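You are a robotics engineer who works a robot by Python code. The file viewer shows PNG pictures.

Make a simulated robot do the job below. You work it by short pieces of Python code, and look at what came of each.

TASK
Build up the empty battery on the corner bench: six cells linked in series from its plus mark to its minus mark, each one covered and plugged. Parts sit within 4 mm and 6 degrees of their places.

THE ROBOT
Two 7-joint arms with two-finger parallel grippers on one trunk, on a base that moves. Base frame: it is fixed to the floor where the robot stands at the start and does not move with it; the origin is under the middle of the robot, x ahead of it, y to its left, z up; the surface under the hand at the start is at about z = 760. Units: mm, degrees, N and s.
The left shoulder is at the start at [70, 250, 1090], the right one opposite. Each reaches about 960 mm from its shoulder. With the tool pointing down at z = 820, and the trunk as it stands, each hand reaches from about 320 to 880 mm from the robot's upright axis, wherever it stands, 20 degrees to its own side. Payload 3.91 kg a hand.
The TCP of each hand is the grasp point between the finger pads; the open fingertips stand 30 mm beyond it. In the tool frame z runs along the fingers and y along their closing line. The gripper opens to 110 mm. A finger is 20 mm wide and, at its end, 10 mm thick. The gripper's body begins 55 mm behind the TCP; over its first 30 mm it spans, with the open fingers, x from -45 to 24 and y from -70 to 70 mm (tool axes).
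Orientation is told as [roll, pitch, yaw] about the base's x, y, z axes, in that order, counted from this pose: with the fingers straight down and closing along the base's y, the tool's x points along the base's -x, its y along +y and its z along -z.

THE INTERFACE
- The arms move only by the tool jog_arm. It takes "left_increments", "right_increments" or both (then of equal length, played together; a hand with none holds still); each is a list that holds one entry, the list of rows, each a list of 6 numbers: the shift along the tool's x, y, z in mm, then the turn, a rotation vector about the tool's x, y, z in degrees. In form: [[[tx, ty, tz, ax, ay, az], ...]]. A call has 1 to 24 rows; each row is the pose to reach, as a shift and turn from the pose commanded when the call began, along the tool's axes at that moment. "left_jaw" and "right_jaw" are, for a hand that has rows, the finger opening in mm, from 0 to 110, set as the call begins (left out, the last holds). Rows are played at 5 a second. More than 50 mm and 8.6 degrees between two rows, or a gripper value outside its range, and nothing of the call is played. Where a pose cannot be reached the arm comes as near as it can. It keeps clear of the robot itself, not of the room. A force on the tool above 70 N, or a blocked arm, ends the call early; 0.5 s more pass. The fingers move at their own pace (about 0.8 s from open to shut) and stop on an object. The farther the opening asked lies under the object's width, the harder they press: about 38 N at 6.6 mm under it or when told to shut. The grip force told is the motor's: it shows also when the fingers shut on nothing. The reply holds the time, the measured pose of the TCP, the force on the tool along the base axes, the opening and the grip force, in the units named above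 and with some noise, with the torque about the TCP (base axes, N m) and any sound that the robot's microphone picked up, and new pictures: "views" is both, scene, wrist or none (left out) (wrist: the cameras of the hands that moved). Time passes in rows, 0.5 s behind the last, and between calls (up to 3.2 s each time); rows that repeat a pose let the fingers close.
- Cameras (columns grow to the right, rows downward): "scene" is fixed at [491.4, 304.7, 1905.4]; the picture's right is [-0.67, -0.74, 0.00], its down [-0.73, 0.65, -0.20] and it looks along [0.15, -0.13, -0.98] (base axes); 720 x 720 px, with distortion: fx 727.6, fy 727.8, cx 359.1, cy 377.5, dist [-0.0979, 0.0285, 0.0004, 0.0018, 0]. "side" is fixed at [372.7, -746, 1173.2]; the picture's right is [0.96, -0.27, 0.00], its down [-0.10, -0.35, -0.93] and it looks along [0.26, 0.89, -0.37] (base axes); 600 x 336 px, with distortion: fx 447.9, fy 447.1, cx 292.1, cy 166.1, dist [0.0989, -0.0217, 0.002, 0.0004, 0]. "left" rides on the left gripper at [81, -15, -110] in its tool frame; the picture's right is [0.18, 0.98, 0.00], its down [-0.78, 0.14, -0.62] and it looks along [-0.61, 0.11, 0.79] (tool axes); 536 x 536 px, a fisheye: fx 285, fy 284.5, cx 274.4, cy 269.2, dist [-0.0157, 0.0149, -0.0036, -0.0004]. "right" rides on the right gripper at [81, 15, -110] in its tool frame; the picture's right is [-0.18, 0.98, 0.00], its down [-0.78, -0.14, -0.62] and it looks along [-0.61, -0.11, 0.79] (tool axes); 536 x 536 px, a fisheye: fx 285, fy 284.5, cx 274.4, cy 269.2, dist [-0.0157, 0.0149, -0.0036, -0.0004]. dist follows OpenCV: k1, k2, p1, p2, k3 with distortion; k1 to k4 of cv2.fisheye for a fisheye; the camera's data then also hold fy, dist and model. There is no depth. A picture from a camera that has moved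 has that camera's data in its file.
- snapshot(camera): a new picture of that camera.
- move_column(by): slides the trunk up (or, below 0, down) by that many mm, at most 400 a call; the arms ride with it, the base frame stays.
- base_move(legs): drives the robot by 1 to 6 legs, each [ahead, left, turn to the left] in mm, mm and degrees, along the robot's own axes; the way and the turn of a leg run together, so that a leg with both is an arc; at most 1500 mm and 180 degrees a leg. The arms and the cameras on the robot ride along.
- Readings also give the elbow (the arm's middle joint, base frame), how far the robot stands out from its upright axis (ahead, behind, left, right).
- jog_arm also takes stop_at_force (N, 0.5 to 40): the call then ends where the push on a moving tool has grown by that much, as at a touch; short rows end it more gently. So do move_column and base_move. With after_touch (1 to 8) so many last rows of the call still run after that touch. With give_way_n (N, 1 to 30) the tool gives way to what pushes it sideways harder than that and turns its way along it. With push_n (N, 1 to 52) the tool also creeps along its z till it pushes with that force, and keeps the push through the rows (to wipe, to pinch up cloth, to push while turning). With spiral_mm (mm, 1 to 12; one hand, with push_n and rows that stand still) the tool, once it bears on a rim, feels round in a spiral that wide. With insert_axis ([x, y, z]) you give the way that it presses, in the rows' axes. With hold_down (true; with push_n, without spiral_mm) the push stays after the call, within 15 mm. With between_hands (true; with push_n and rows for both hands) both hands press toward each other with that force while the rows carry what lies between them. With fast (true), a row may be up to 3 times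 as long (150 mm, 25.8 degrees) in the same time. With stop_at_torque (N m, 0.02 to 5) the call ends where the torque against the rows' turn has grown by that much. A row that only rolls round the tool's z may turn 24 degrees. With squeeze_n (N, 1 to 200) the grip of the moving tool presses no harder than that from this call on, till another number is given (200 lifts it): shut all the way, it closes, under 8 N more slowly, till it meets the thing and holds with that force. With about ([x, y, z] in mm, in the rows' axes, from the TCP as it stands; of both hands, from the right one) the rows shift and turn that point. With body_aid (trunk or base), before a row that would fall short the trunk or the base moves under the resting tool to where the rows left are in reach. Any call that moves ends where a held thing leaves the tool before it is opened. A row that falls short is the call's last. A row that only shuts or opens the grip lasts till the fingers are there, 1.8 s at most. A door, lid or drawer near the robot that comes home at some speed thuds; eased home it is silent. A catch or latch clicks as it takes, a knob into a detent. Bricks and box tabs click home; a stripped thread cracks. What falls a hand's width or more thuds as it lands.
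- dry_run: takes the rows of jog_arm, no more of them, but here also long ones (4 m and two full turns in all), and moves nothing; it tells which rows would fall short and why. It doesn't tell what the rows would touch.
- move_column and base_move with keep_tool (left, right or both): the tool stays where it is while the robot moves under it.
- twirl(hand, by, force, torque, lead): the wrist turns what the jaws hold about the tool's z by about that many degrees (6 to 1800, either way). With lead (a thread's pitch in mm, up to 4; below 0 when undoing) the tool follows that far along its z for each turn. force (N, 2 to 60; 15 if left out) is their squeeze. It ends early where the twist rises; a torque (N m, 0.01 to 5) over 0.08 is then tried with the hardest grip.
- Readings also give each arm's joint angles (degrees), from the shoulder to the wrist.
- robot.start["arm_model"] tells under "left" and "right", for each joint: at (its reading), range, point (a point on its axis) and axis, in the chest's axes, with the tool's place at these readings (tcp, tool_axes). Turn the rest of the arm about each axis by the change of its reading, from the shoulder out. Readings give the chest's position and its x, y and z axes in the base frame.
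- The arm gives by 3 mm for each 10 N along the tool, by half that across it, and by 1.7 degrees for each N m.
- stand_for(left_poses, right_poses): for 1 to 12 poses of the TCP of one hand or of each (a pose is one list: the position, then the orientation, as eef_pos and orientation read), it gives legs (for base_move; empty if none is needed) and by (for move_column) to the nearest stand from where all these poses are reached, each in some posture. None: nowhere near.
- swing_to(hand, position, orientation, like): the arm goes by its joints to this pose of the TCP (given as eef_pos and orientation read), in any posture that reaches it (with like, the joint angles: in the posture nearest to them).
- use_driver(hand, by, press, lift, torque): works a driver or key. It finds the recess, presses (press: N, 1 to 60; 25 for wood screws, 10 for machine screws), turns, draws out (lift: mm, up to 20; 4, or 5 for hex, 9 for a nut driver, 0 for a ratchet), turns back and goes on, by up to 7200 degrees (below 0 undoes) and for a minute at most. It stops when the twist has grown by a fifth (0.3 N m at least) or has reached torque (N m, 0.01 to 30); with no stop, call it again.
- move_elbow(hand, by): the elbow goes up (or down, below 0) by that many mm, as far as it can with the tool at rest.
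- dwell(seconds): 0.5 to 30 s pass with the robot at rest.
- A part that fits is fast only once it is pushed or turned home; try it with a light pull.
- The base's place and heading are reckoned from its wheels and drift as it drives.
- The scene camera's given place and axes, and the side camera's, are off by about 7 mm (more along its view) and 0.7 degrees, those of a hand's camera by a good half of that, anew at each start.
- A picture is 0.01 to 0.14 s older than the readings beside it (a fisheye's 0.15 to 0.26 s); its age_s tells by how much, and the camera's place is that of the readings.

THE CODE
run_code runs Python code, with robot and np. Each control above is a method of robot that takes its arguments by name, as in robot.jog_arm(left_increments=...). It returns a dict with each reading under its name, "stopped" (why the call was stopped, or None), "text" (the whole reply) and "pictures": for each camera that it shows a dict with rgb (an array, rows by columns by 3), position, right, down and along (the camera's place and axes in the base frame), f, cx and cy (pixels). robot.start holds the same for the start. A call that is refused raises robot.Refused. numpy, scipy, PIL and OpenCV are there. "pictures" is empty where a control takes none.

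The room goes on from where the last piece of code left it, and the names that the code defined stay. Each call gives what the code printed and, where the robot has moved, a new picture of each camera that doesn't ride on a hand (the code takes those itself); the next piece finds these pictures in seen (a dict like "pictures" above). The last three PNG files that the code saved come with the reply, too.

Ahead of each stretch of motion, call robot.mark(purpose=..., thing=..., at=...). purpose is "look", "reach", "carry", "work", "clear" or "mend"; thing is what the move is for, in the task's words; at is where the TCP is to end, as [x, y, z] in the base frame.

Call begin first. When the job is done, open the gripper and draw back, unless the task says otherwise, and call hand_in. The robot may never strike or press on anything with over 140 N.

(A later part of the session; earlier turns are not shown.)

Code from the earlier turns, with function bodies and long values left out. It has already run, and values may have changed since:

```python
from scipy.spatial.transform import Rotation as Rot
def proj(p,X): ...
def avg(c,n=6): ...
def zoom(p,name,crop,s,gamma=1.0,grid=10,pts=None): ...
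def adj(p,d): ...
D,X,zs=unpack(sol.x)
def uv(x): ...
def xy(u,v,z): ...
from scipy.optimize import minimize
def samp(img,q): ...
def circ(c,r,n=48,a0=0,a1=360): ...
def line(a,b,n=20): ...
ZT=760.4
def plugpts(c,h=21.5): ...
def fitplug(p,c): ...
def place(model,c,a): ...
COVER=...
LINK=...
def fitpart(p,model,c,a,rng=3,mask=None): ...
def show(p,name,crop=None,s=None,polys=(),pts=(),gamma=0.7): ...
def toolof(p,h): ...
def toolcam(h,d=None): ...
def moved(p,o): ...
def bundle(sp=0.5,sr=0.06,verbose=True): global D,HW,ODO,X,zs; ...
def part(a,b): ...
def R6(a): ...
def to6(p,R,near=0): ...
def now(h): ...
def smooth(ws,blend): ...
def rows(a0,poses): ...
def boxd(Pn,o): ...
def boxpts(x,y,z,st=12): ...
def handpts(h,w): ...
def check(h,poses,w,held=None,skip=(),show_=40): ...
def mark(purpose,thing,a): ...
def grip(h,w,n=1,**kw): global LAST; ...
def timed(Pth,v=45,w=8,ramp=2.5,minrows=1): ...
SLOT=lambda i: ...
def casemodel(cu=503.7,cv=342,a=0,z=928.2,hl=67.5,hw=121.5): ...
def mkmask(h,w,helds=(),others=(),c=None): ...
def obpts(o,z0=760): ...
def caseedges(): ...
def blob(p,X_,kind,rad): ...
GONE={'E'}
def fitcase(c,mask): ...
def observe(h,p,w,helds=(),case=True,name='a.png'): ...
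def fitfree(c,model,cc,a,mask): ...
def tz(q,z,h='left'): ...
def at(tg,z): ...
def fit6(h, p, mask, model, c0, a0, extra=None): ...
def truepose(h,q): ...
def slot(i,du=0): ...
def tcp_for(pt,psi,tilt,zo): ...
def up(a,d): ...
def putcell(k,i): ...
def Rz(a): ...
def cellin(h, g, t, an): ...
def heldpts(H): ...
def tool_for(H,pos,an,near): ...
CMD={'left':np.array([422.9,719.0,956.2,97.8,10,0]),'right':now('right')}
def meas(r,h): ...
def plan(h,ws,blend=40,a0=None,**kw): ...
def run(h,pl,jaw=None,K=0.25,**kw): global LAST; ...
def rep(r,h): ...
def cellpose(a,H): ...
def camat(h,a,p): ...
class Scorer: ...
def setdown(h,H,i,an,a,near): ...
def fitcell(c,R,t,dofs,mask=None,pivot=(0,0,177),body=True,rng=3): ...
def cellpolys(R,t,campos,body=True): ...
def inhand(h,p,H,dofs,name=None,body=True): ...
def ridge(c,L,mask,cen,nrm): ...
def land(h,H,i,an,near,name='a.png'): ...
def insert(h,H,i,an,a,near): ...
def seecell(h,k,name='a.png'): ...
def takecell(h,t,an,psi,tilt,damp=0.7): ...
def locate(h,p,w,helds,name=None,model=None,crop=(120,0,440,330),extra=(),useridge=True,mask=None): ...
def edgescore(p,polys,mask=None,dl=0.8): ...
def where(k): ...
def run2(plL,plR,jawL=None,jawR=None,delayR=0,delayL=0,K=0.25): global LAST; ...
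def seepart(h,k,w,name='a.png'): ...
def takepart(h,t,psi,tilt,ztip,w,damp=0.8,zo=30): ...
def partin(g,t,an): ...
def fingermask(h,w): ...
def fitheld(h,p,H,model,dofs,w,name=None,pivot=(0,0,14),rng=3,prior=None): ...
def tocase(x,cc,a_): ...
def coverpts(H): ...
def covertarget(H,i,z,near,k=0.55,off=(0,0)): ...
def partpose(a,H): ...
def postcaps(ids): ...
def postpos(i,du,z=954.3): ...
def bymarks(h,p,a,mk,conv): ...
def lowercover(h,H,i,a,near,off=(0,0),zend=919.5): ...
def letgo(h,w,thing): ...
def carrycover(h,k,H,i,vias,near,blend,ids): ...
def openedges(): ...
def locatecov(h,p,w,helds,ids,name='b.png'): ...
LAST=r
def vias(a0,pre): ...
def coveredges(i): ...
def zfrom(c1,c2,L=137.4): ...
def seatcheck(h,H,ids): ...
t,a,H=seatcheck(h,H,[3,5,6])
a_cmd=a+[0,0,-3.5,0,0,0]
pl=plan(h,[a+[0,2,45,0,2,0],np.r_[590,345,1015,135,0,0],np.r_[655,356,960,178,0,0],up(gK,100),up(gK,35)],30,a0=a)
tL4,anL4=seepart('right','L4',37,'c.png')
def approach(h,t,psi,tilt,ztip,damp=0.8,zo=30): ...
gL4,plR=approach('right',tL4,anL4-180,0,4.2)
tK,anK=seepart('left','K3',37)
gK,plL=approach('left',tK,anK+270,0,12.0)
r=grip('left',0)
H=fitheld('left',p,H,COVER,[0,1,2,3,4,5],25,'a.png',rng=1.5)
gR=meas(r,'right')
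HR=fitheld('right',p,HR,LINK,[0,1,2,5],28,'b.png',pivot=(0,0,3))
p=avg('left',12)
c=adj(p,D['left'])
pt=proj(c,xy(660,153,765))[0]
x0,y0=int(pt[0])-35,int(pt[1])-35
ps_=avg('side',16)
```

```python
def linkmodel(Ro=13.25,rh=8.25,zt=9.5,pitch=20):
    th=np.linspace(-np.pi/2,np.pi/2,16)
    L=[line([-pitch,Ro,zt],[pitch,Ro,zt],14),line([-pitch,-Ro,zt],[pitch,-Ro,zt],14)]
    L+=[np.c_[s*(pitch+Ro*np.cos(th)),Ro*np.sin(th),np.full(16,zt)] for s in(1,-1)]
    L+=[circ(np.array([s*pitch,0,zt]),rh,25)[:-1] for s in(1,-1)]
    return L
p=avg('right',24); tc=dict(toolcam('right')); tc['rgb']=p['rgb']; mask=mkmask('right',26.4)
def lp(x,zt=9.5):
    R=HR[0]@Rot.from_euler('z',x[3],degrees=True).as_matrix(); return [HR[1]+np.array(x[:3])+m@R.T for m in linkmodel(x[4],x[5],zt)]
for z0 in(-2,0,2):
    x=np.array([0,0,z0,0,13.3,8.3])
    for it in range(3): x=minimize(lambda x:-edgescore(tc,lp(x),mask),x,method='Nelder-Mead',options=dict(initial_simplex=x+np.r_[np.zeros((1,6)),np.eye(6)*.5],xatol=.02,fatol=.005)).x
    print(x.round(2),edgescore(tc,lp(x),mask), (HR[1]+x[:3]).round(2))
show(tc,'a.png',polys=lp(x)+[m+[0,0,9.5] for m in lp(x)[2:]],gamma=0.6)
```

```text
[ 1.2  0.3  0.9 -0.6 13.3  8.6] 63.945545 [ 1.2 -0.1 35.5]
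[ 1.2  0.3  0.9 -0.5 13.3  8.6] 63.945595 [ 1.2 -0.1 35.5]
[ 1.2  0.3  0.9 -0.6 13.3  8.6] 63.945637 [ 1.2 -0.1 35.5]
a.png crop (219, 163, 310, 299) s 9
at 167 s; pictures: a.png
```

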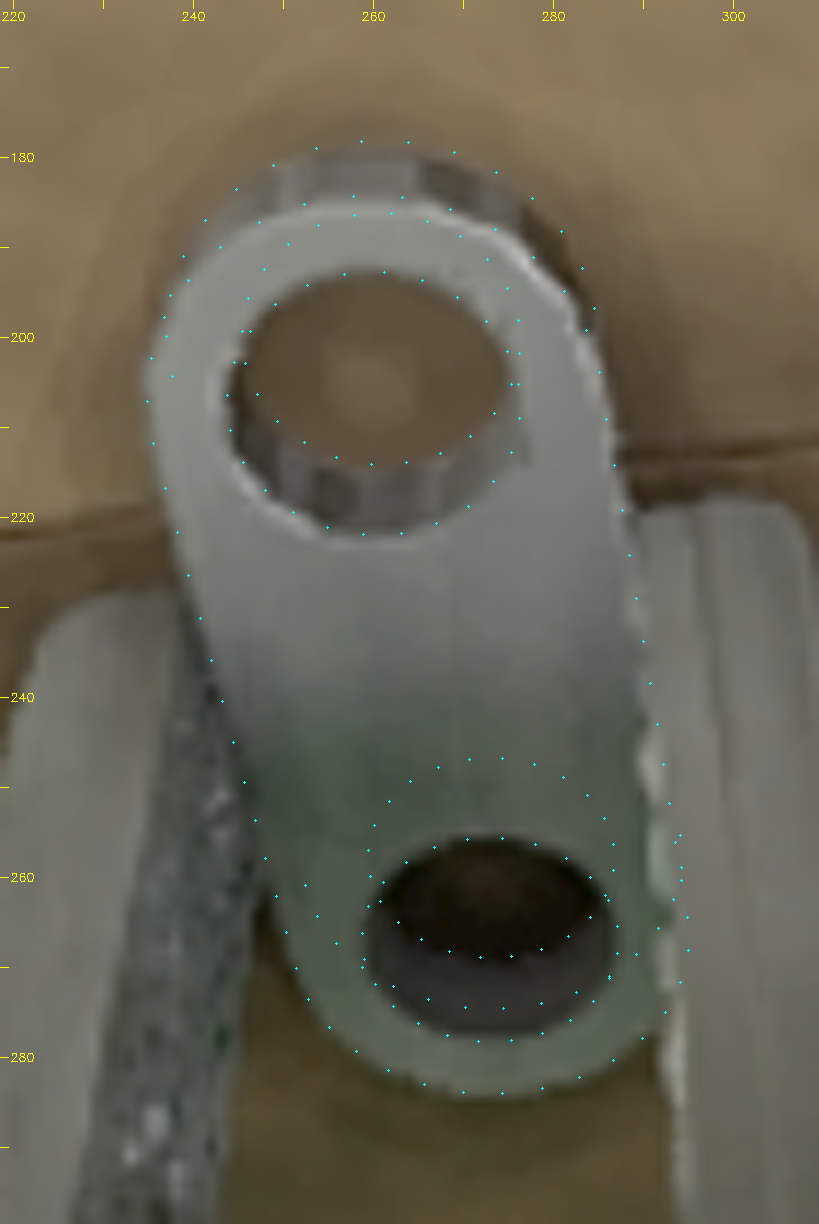

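```python
LINK=linkmodel(13.3,8.6,9.2); HR=(HR[0]@Rot.from_euler('z',x[3],degrees=True).as_matrix(),HR[1]+x[:3]+[0,0,-.3])
def carrycover(h,k,H,i,vias,near,blend,ids):
    pre=covertarget(H,i,963,near); pl=plan(h,vias(CMD[h],pre)+[up(pre,20),pre],blend)
    b=check(h,pl[1],25,np.concatenate(coverpts(H)))
    if min(d for k_,d in b.items() if k_[1]!='table' and k_!=('elbow','left'))<6 or not 23<LAST[h+'_opening']<27: print('NOT MOVED'); return H,None
    GONE.add(k); mark('carry','cover',up(pre,-39)); r=run(h,pl)
    t,a,H=seatcheck(h,H,ids); print(slot(i)); return H,a
def vias(a0,pre):
    w1=up(a0,185); w1[3]-=12; w1[0]-=4; return [w1,np.array([600,360,pre[2]+24,132,0,0])]
H,a=carrycover('left','K3',H,3,vias,90,[40,40,18],[2,4,5,6])
```

```text
left 18 rows; ik err 0.0 q end [ 88.  67. -90. 122. -92.  89. -35.] j6 max 91 j7 -35..39 elbow [ 277.  657. 1203.]
  near: {'held/Ep': 8, 'held/table': 10, 'held/Bp': 14, 'held/Fp': 15, 'fing/Ep': 19, 'fing/table': 21, 'held/stray': 23, 'fing/Bp': 29, 'fing/Fp': 29, 'held/Cp': 29, 'cam/back': 30, 'held/case': 35, 'fore/Fp': 37, 'fore/Dp': 39}
left t 168.4 | at [648.3, 358.0, 987.7, 161.8, -0.1, -0.4] | F [-0.3 -1.1 -0.6] open 0.0 grip 29.6 elbow [ 363.  598. 1197.] q [86, 52, -89, 95, -93, 88, 26]
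    ['stopped in row 8 (left hand): the held thing left the tool; the commanded pose is now the measured one']
    miss [145.7, -6.3, -15.7, 72.7, -0.2, -0.5]
held {0: -1.38, 1: 2.6, 2: 0.41, 3: -0.98, 4: -1.3, 5: 0.99} origin in tool [2.61, -1.18, 39.67]
a.png crop (142, 163, 409, 284) s 4
true [646.84, 357.71, 986.83, 160.97, -0.05, -0.38] vs cmd [-1.7, 0.3, -0.6, -0.9, -0.0, 0.0] scores [(-36, [-1.7, 0.3, -0.6]), (-36, [-1.7, 0.4, -0.6]), (-35, [-1.8, 0.4, -0.6])]
b.png crop (120, 0, 440, 330) s 4
part at [649.64, 357.72, 947.16] ang -107.69 up [1.3, 1.43]
[502.5 364.  928.2]
at 168 s; pictures: scene, side, a.png, b.png
```

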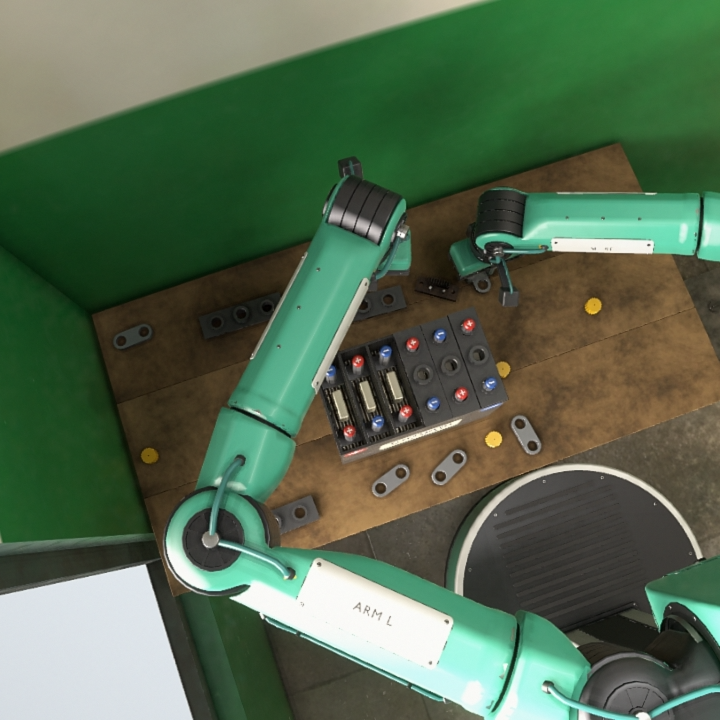

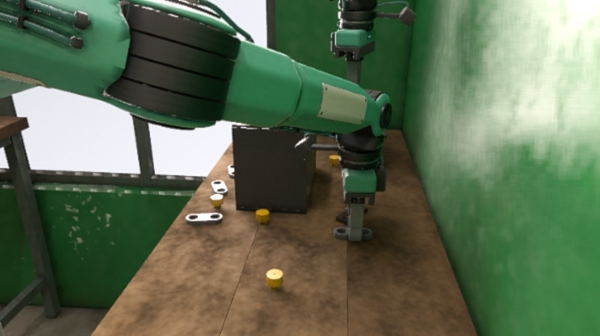

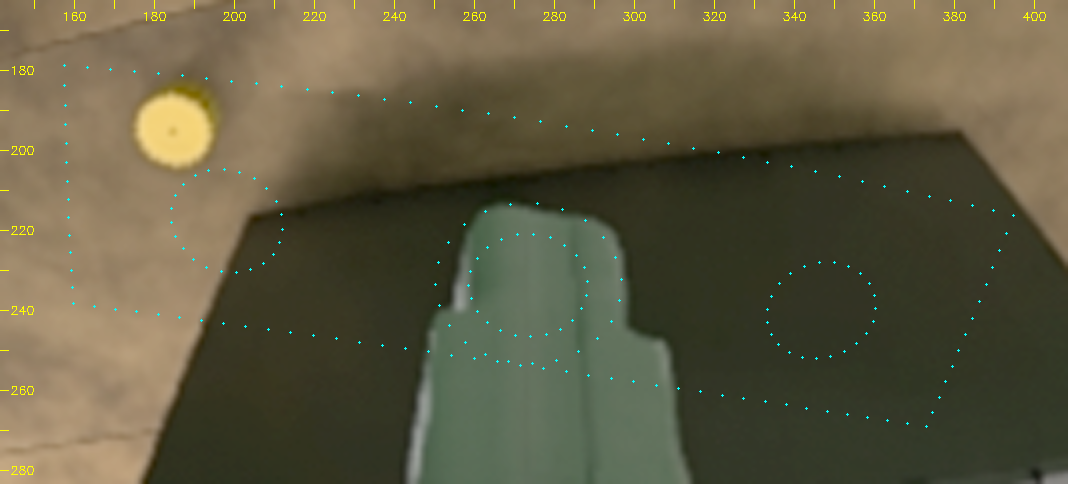

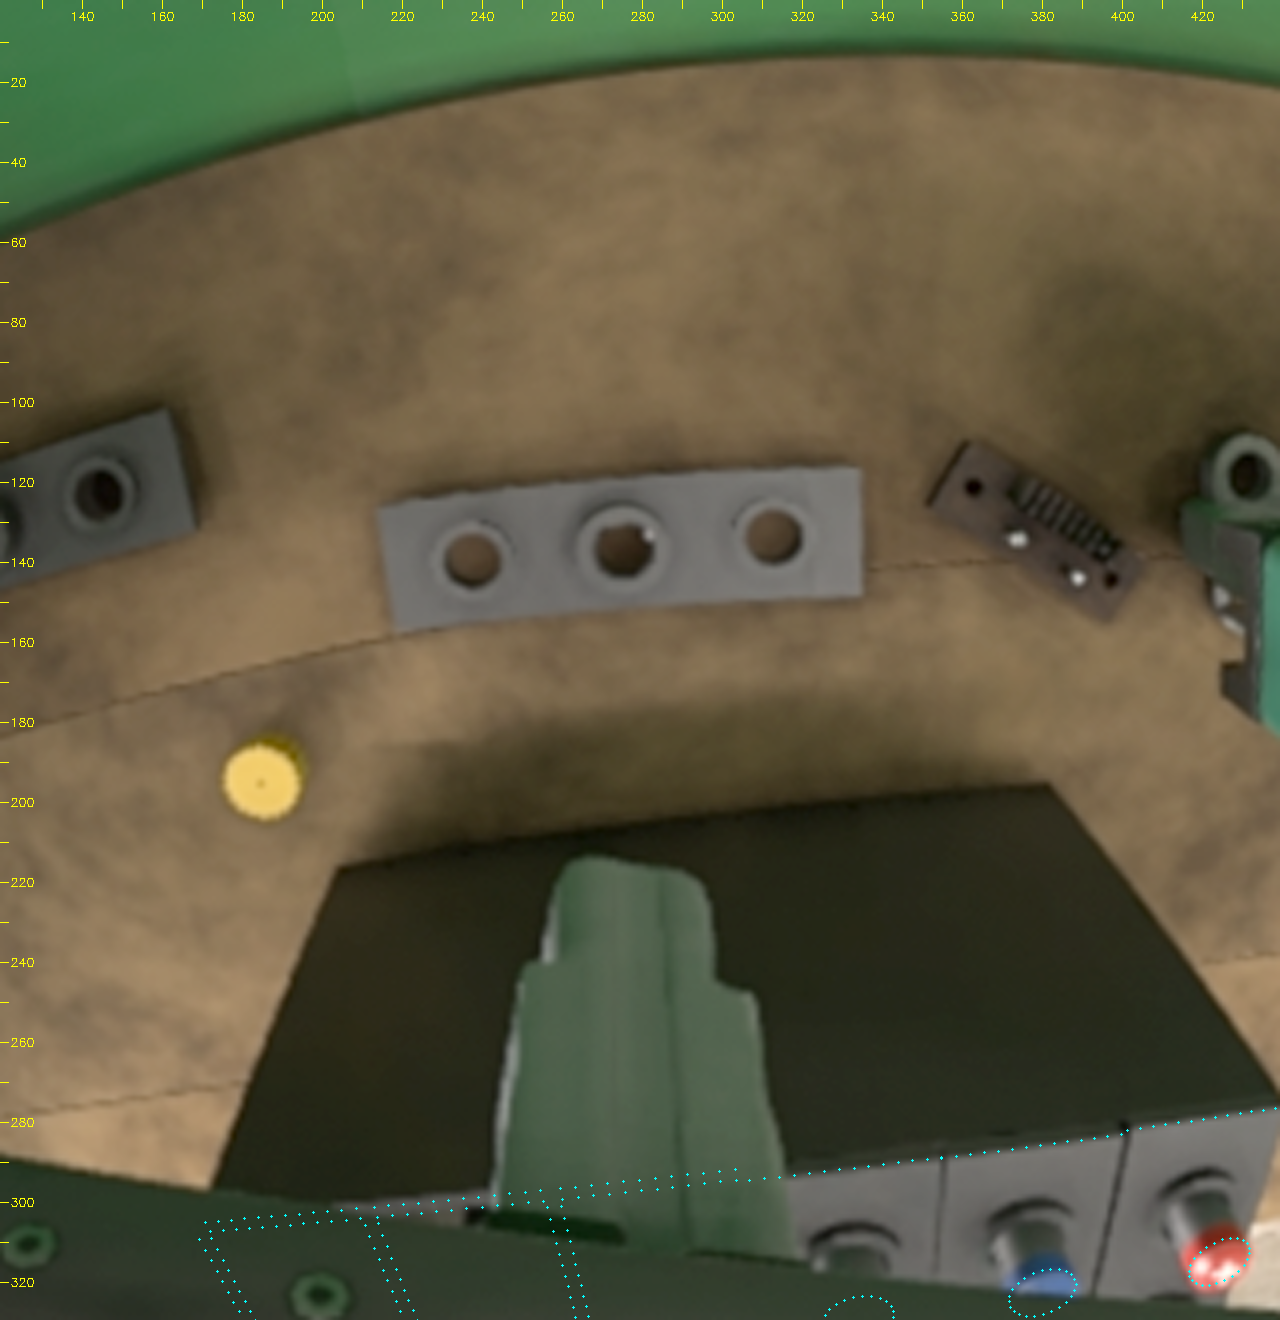

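```python
GONE.discard('K3'); print(LAST['text'])
tK2,anK2=seepart('left','K3',0); print(tK,anK)
zoom(avg('scene',8),'b.png',(340,260,440,340),12,0.7,5)
```

```text
time: 168.4
left_eef_pos: [737.0, 71.1, 987.2]
left_orientation: [0.4, 0.0, 138.6]
left_force: [-0.7, -0.9, -0.6]
left_torque: [0.02, -0.01, 0.01]
left_opening: 0.0
left_gripper_force: 29.6
left_joint angles: [86.0, 52.0, -89.1, 95.3, -92.7, 87.6, 25.6]
left_elbow: [569.6, 405.6, 1197.4]
right_eef_pos: [667.0, -121.1, 793.5]
right_orientation: [-0.1, 0.1, -19.9]
right_force: [0.2, 0.3, -0.4]
right_torque: [0.06, 0.04, 0.0]
right_opening: 26.4
right_gripper_force: 38.2
right_joint angles: [75.0, -5.3, -103.6, 55.1, -95.9, 71.7, -120.8]
right_elbow: [382.7, -324.3, 1104.8]
left joints allow a turn about the tool's z of: [190.0, -140.0]
trunk travel left (down, up): [-648.0, 292.0]
robot x, y, heading: [45.3, 33.6, -23.7]
stands out: [725.0, 290.0, 629.0, 313.0]
chest position: [48.4, 31.9, 1212.6]
chest axes: [[0.9156, -0.402, -0.0052], [0.402, 0.9156, -0.0016], [0.0054, -0.0006, 1.0]]
stopped in row 8 (left hand): the held thing left the tool; the commanded pose is now the measured one
K3 at [666.03, 352.97, 760.4] ang -92.85 free [666.01, 352.95, 760.29] map [666.1 356.1] now-cmd [-0.2, 0.6, 0.2, -0.0, -0.0, 0.0]
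a.png crop (198, 101, 349, 172) s 8
[664.5 357.3 760.4] -89.75532799773765
at 168 s; pictures: a.png, b.png
```

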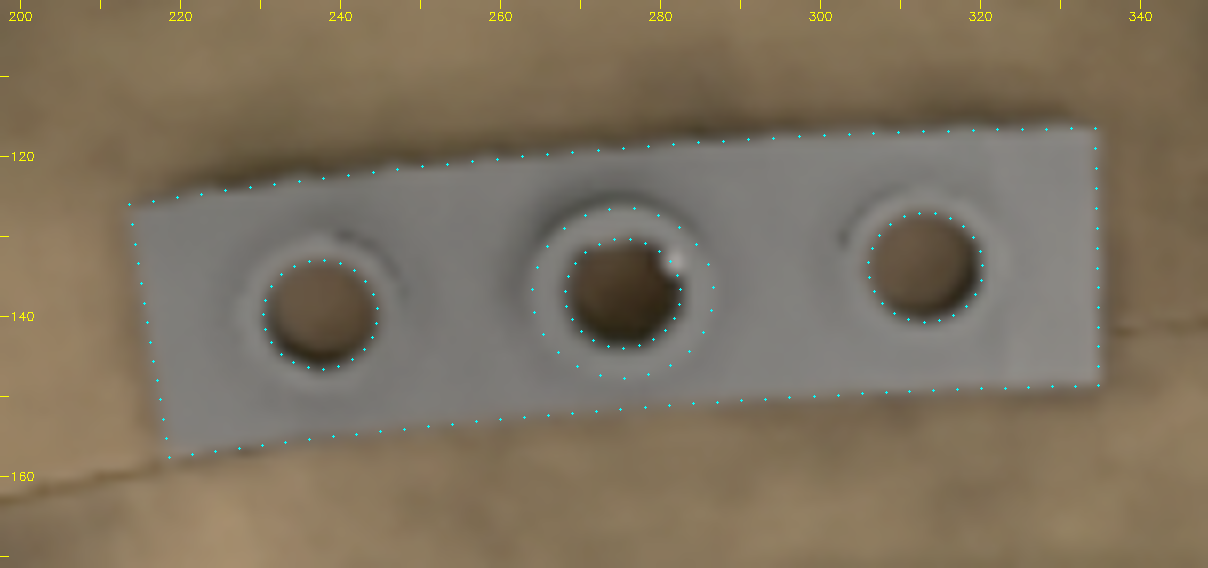

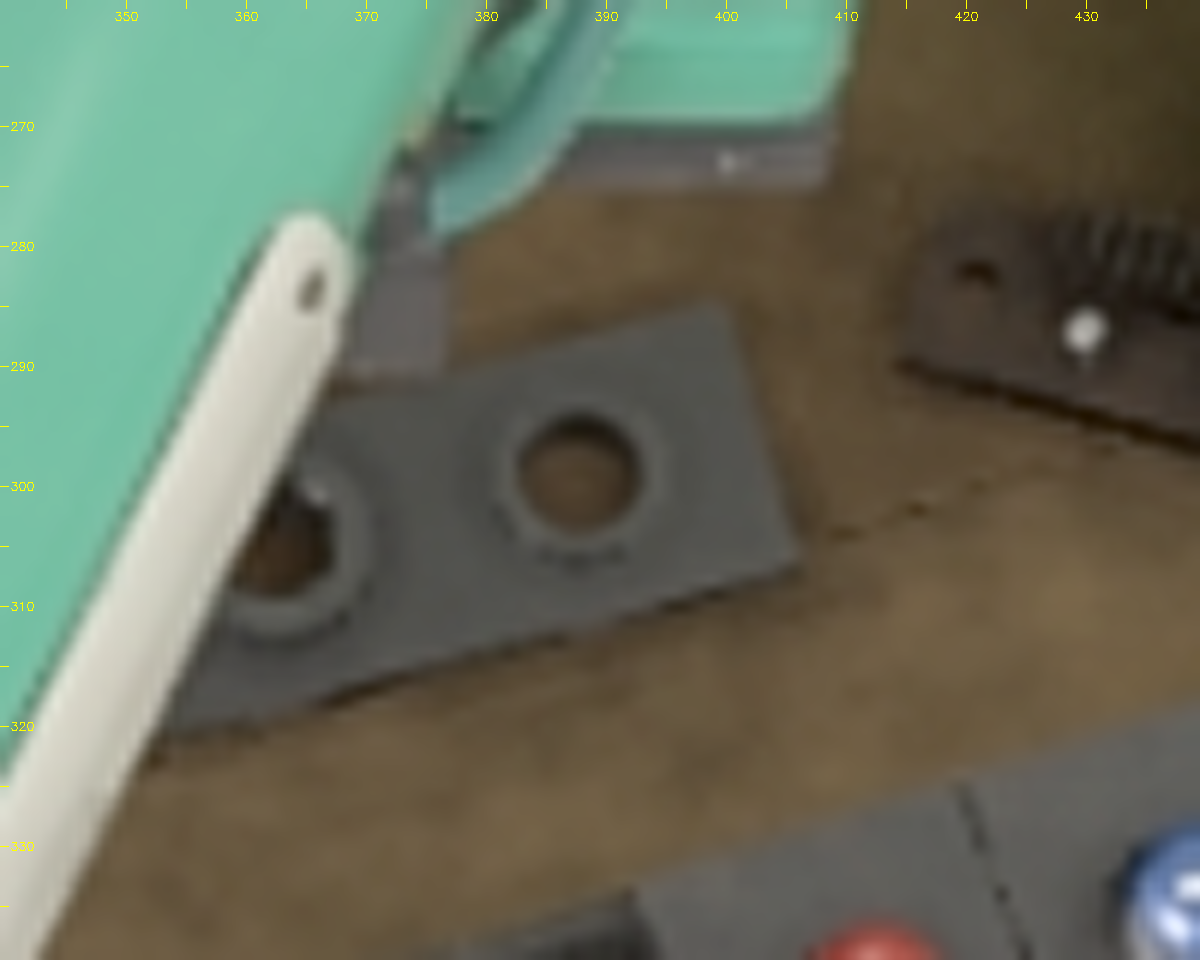

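```python
h='left'; gK=tcp_for([tK2[0],tK2[1],ZT+12],anK2+270,0,30)
pl=plan(h,[up(gK,110),up(gK,35)],40); check(h,pl[1],37)
mark('mend','cover',gK); r=run(h,pl,37)
tK,anK=seepart(h,'K3',37)
```

```text
left 7 rows; ik err 0.0 q end [  74.   46.  -93.   84. -100.   74.   38.] j6 max 87 j7 26..38 elbow [ 383.  568. 1131.]
  near: {'cam/back': 29}
left t 170.0 | at [665.3, 353.1, 838.5, 177.1, 0.1, 0.2] | F [-0.  -0.4  0.2] open 36.9 grip 0.1 elbow [ 380.  569. 1135.] q [75, 46, -94, 85, -100, 74, 38]
    miss [0.1, -0.3, 0.4, -0.1, 0.0, 0.2]
K3 at [663.49, 353.05, 760.4] ang -93.10 free [663.75, 353.13, 761.04] map [666.1 356.1] now-cmd [-0.8, 0.2, 1.0, -0.1, 0.1, 0.2]
a.png crop (162, 148, 390, 258) s 5
at 170 s; pictures: scene, side, a.png
```

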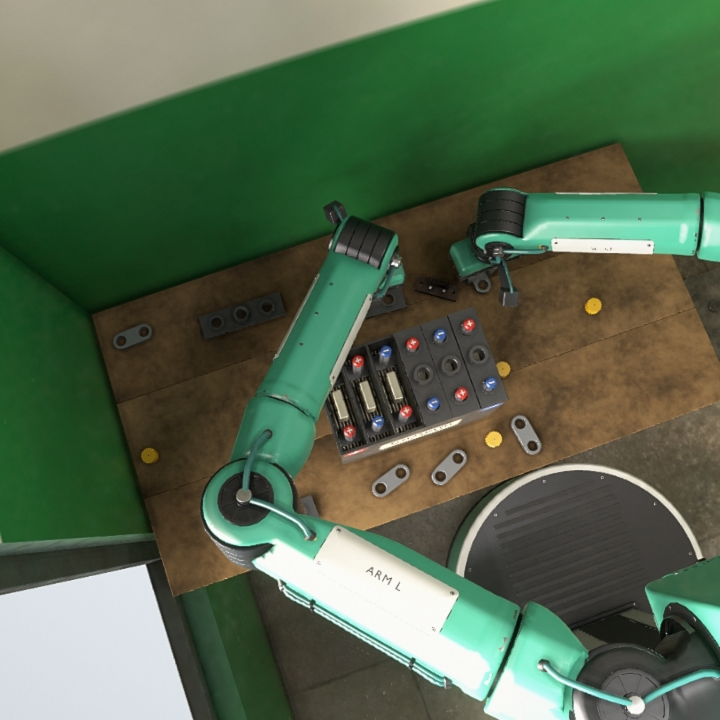

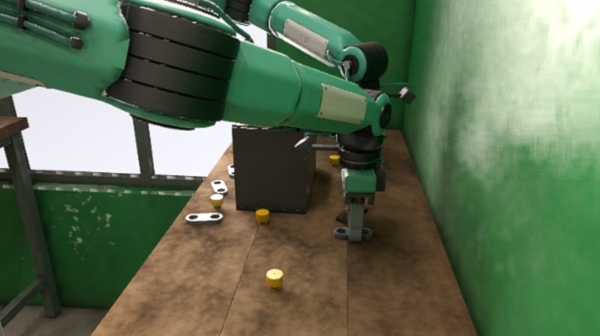

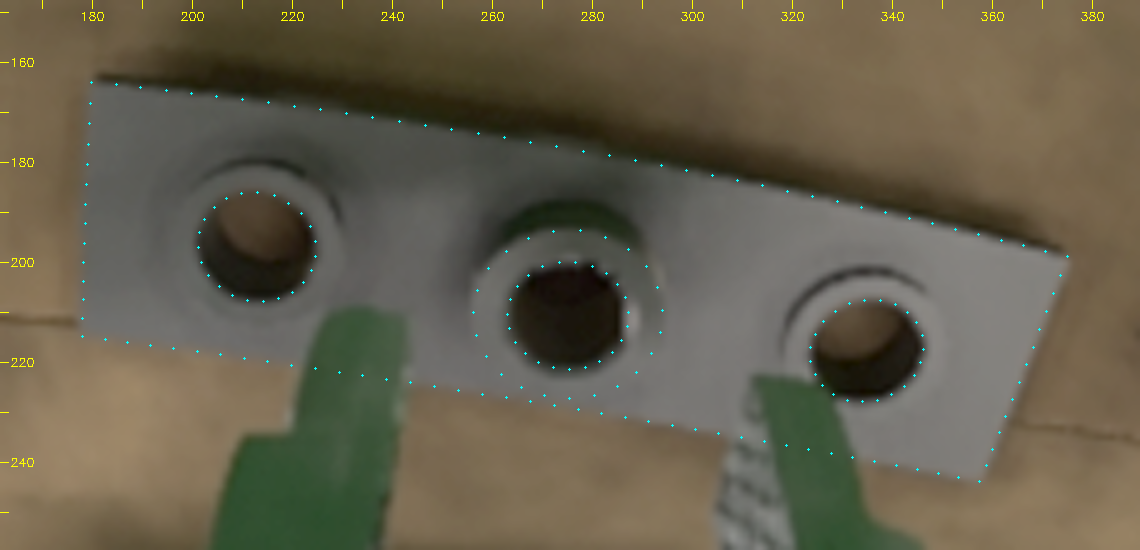

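```python
h='left'; gK,pl=approach(h,tK,anK+270,0,12.2); print(gK,pl[1][-1])
r=run(h,pl,37); r=grip(h,0,2)
H=partin(gK,tK,anK); p=avg(h,12); H=fitheld(h,p,H,COVER,[0,1,2,3,4,5],25,'a.png',rng=1.5)
zoom(p,'b.png',(225,185,325,285),12,0.45,5)
```

```text
[663.5 353.  802.6 176.9   0.    0. ] [664.6 352.9 802.1 177.    0.    0. ]
left t 171.6 | at [664.0, 352.4, 803.0, 177.0, 0.1, 0.2] | F [ 0.   0.  -0.3] open 36.9 grip 0.1 elbow [ 381.  564. 1120.] q [72, 45, -94, 83, -102, 71, 38]
    miss [-0.0, -0.9, 0.7, 0.1, 0.0, 0.2]
left t 172.3 | at [663.8, 352.6, 802.8, 177.0, 0.1, 0.1] | F [0.2 0.5 0.5] open 24.6 grip 37.6 elbow [ 381.  564. 1120.] q [72, 45, -94, 83, -102, 71, 38]
    ['left_mean force: [-0.09, -0.07, 0.38]']
held {0: -0.09, 1: 0.06, 2: 1.25, 3: 0.14, 4: -0.26, 5: -0.07} origin in tool [0.1, -0.02, 40.95]
a.png crop (145, 165, 408, 286) s 4
at 172 s; pictures: scene, side, a.png, b.png
```

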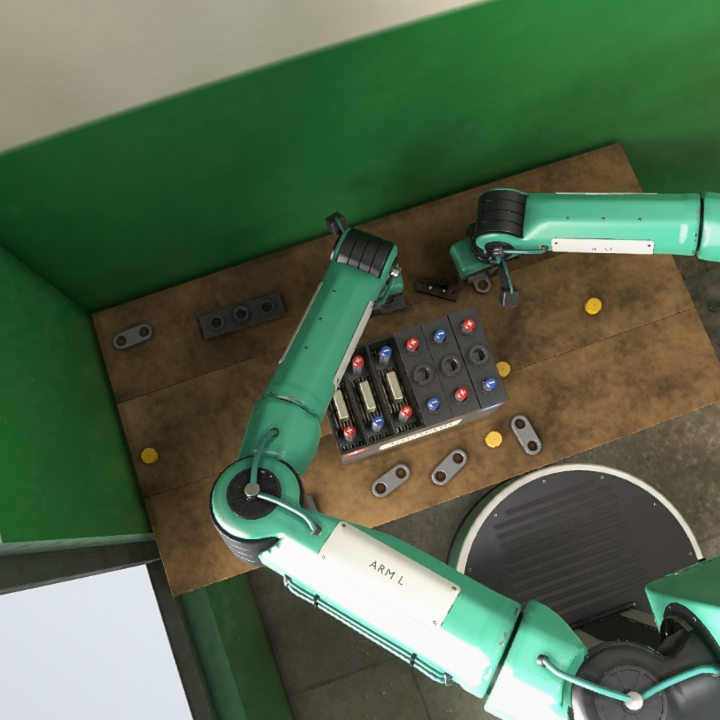

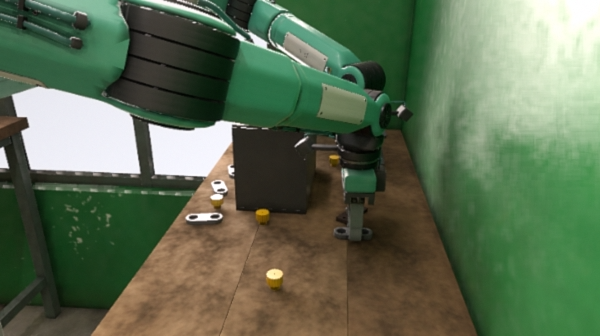

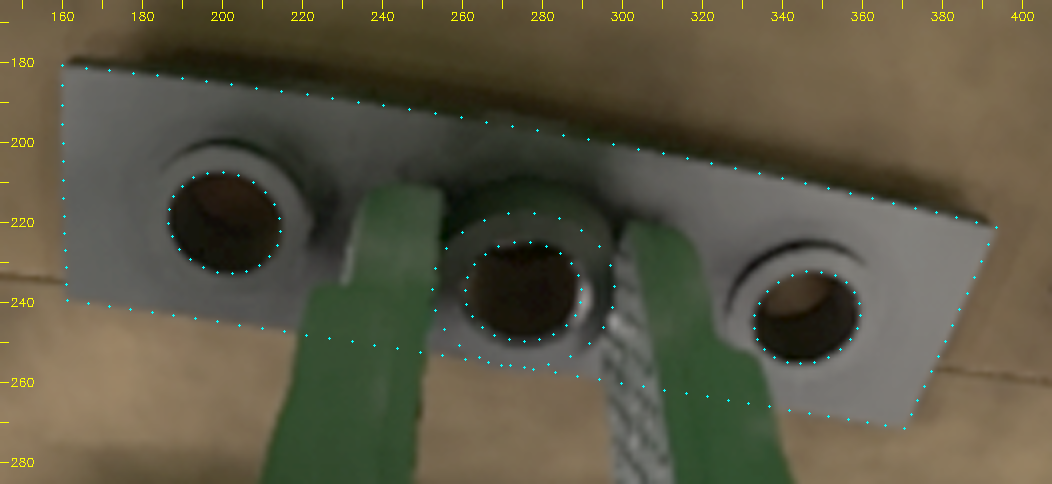

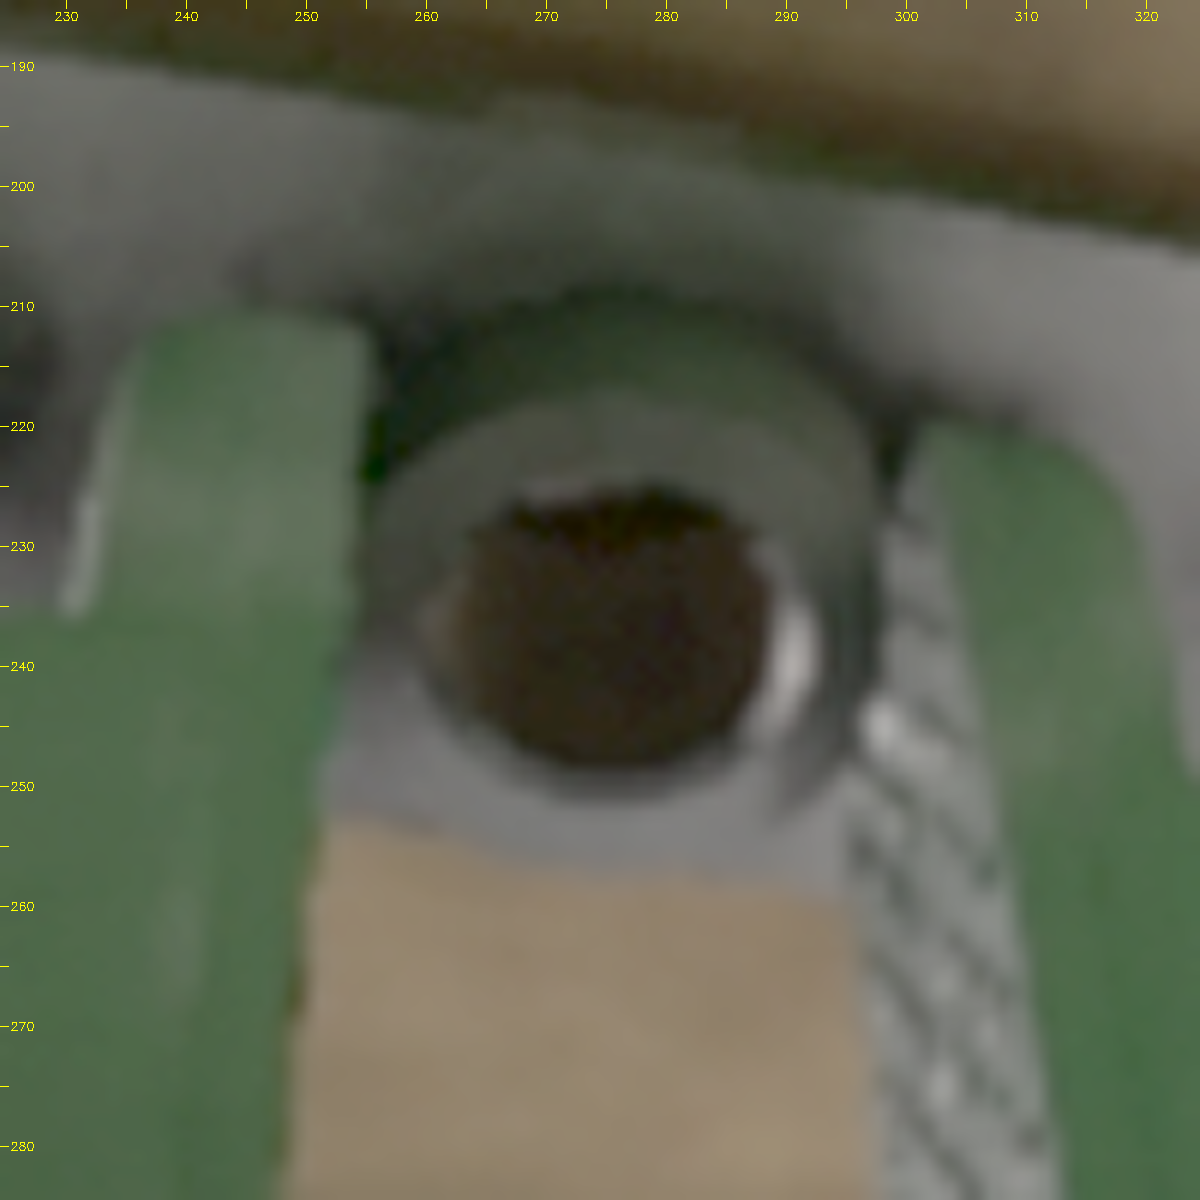

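```python
h='left'; pre=covertarget(H,3,963,90); mark('carry','cover',up(pre,-39))
r=run(h,plan(h,[up(CMD[h],30)],v=15,ramp=1.5))
p=avg(h,8); H=fitheld(h,p,H,COVER,[0,1,2,3,4,5],25,'a.png',rng=1.5)
```

```text
left t 174.3 | at [664.7, 353.4, 832.2, 177.0, 0.2, -0.0] | F [-0.1 -0.4 -0.4] open 24.6 grip 38.4 elbow [ 379.  571. 1128.] q [74, 46, -93, 85, -100, 74, 38]
    miss [-0.0, -0.1, 0.1, 0.1, 0.1, -0.0]
held {0: -0.13, 1: -0.06, 2: -0.1, 3: -0.06, 4: -0.34, 5: 0.14} origin in tool [0.03, -0.07, 41.05]
a.png crop (145, 165, 408, 286) s 4
at 174 s; pictures: scene, side, a.png
```

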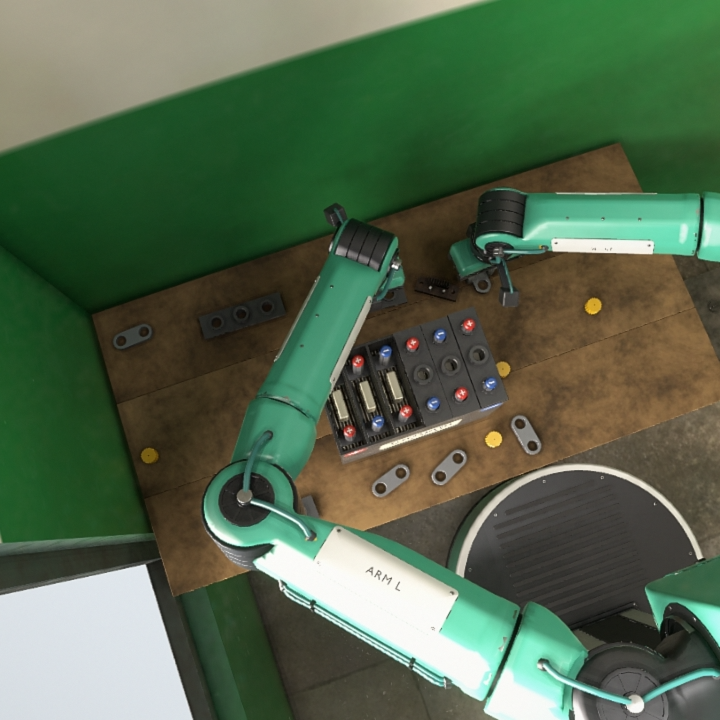

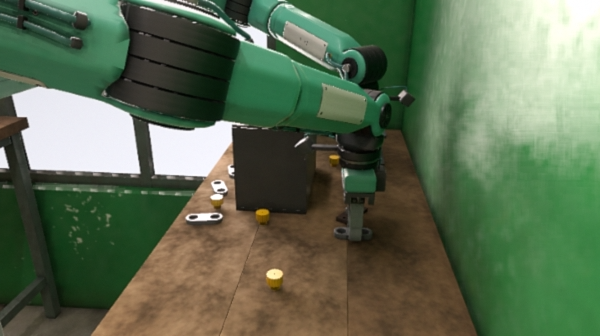

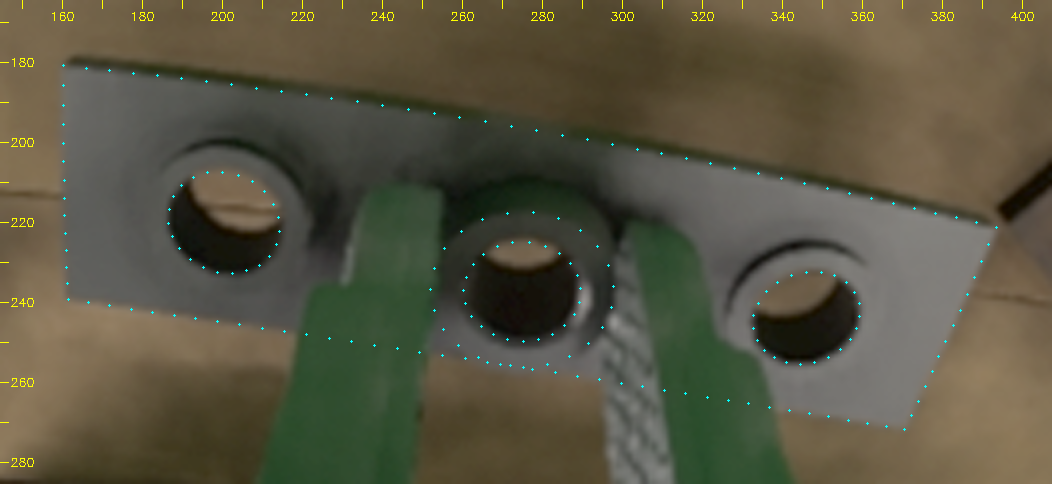

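```python
def carrycover(h,k,H,i,vias,near,blend,ids,v=38):
    pre=covertarget(H,i,963,near); pl=plan(h,vias(CMD[h],pre)+[up(pre,20),pre],blend,v=v,ramp=3)
    b=check(h,pl[1],25,np.concatenate(coverpts(H)))
    if min(d for k_,d in b.items() if k_[1]!='table' and k_!=('elbow','left'))<6 or not 23<LAST[h+'_opening']<27: print('NOT MOVED'); return H,None
    GONE.add(k); mark('carry','cover',up(pre,-39)); r=run(h,pl)
    if r['stopped']: return H,None
    t,a,H=seatcheck(h,H,ids); print(slot(i)); return H,a
def vias(a0,pre):
    w1=up(a0,155); w1[3]-=12; w1[0]-=4; return [w1,np.array([600,360,pre[2]+24,132,0,0])]
H,a=carrycover('left','K3',H,3,vias,90,[40,40,18],[4,5,6])
```

```text
left 18 rows; ik err 0.0 q end [ 87.  67. -89. 123. -93.  89. -35.] j6 max 91 j7 -35..37 elbow [ 276.  658. 1202.]
  near: {'held/Ep': 8, 'held/Bp': 14, 'held/Fp': 15, 'fing/Ep': 19, 'held/stray': 25, 'fing/Bp': 29, 'held/Cp': 29, 'fing/Fp': 30, 'cam/back': 30, 'held/case': 35, 'held/table': 36}
left t 178.2 | at [502.2, 364.4, 1002.0, 89.4, -0.2, 0.8] | F [-0.2  0.8  0.3] open 24.6 grip 38.0 elbow [ 272.  659. 1203.] q [85, 68, -88, 123, -94, 88, -35]
    miss [0.3, 0.8, -1.8, -0.0, -0.2, 0.2]
held {0: 0.45, 1: 0.12, 2: 0.6, 3: -0.07, 4: 0.91, 5: -0.43} origin in tool [0.13, 0.15, 40.45]
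a.png crop (145, 166, 408, 286) s 4
true [502.61, 364.46, 1002.38, 88.98, 0.1, 0.64] vs cmd [0.1, 0.7, -1.2, -0.4, 0.1, -0.0] scores [(-356, [-0.1, 0.4, -0.6]), (-356, [-0.1, 0.4, -0.6]), (-356, [-0.1, 0.4, -0.6])]
b.png crop (120, 0, 440, 330) s 4
part at [502.9, 364.4, 961.93] ang 178.62 up [-0.94, -0.06]
[502.5 364.  928.2]
at 178 s; pictures: scene, side, a.png, b.png
```

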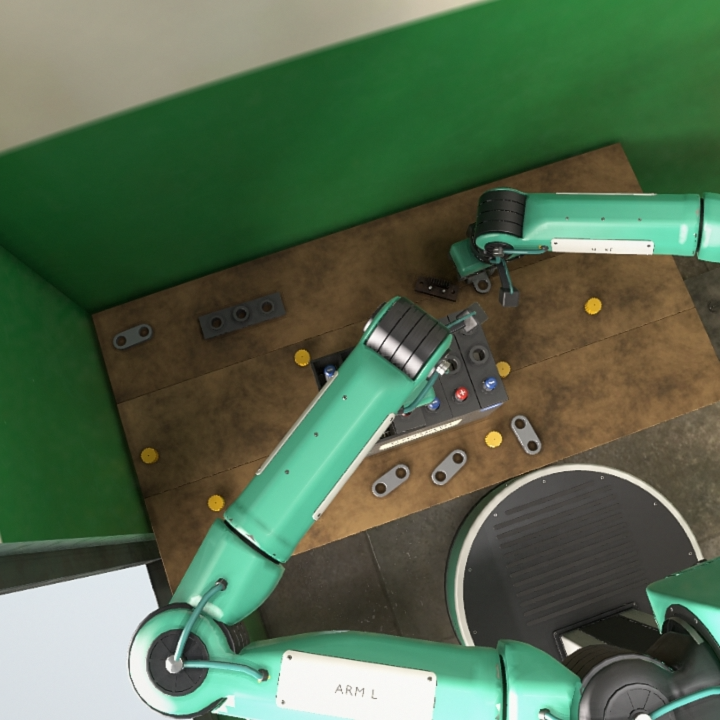

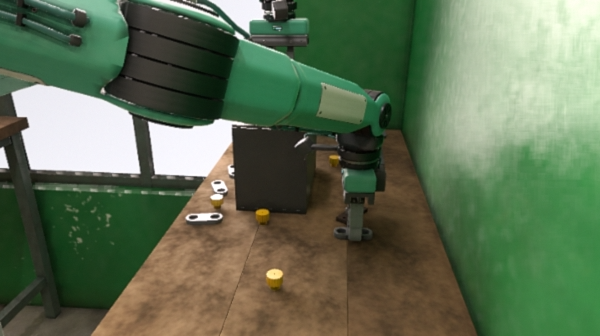

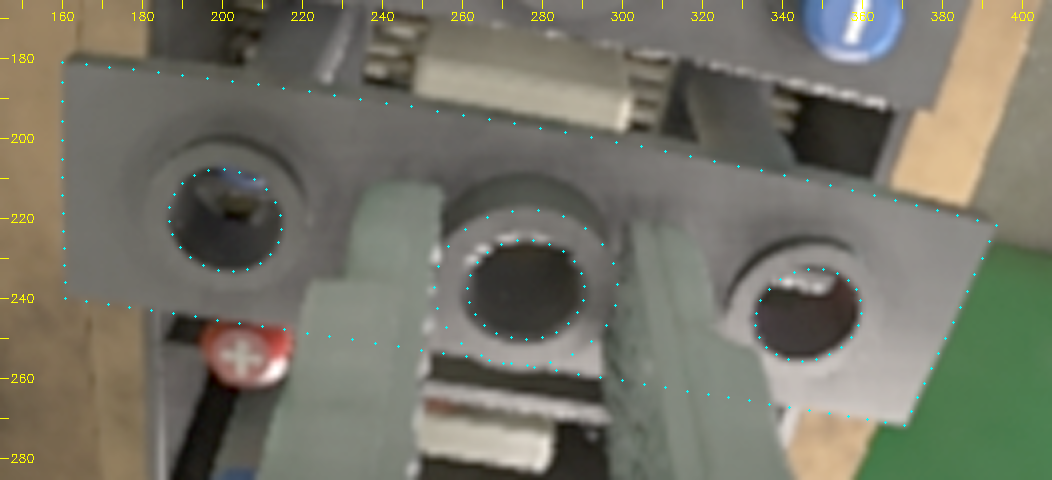

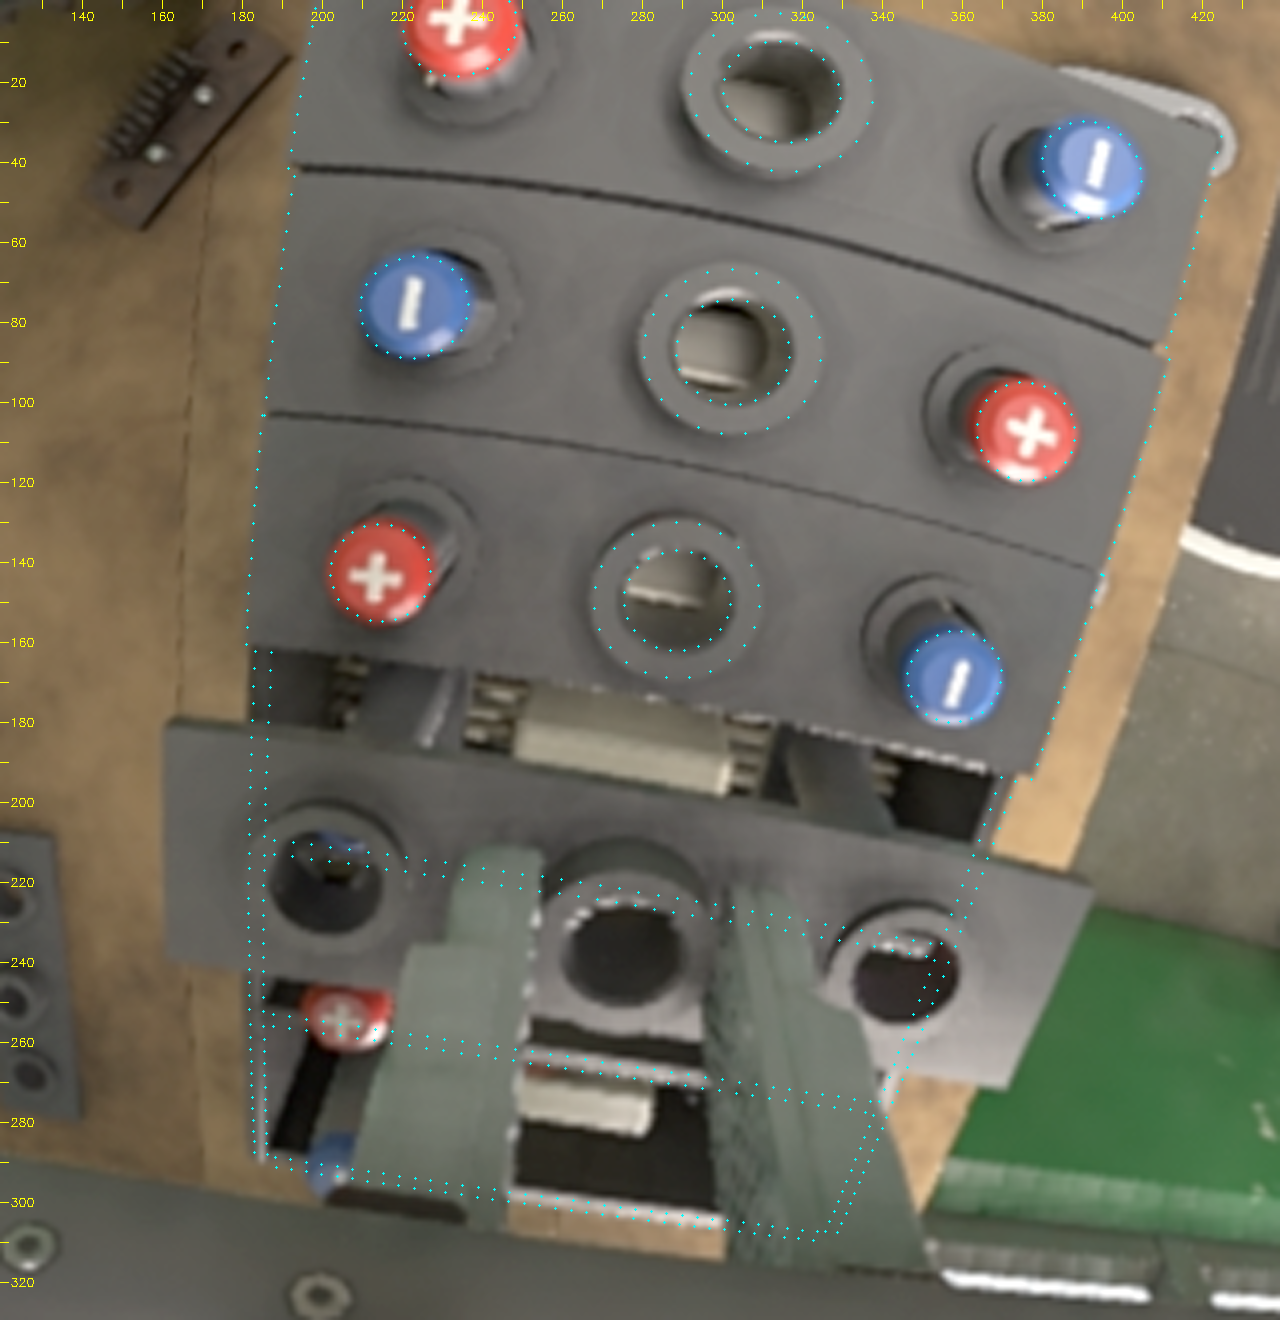

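```python
def target(H,a,pos,an,level=0.5):
    c_=[tool_for(H,pos,an+k,a[3]) for k in(0,180)]; tg=min(c_,key=lambda t:abs(t[3]-a[3]))
    tg[4:]=a[4:]+level*(tg[4:]-a[4:]); tg[:3]=np.array(pos)-uv(R6(tg)@H[1]); return tg
def thread(h,H,a,uv_,z0,z1,an=-0.5,F=6,v=4.5):
    CMD[h]=a.copy(); t0=target(H,a,[*uv_,z0],an); t1=up(t0,z1-z0)
    r=run(h,plan(h,[t0,t1],1.5,v=v,ramp=1),K=0,stop_at_force=F); return r
def seatcheck(h,H,ids):
    p=avg(h,10); H2=fitheld(h,p,H,COVER,[0,1,2,3,5],25,'a.png',rng=1.5); a,q=locatecov(h,p,25,coverpts(H2),ids); t=partpose(a,H2)
    return t,a,H2
r=thread('left',H,a,(502.6,363.3),957.5,932)
t,a,H=seatcheck('left',H,[4,5,6])
```

```text
left t 180.2 | at [502.5, 363.2, 973.5, 90.0, 0.1, 0.1] | F [-1.5  0.7 -0.5] open 24.6 grip 38.1 elbow [ 272.  657. 1193.] q [82, 67, -90, 122, -96, 86, -34]
    miss [0.0, -0.5, 1.0, 0.1, 0.0, -0.0]
held {0: -0.14, 1: 0.22, 2: 0.59, 3: -0.36, 5: -0.08} origin in tool [0.26, 0.01, 39.86]
a.png crop (144, 165, 408, 287) s 4
true [503.75, 363.89, 971.41, 89.64, 0.37, 0.14] vs cmd [1.1, 0.5, -1.0, -0.2, 0.3, -0.0] scores [(-323, [1.1, 0.8, -1.5]), (-323, [1.1, 0.8, -1.5]), (-323, [1.1, 0.8, -1.6])]
b.png crop (120, 0, 440, 330) s 4
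part at [503.84, 363.89, 931.55] ang 179.20 up [-0.46, -0.71]
at 180 s; pictures: scene, side, a.png, b.png
```

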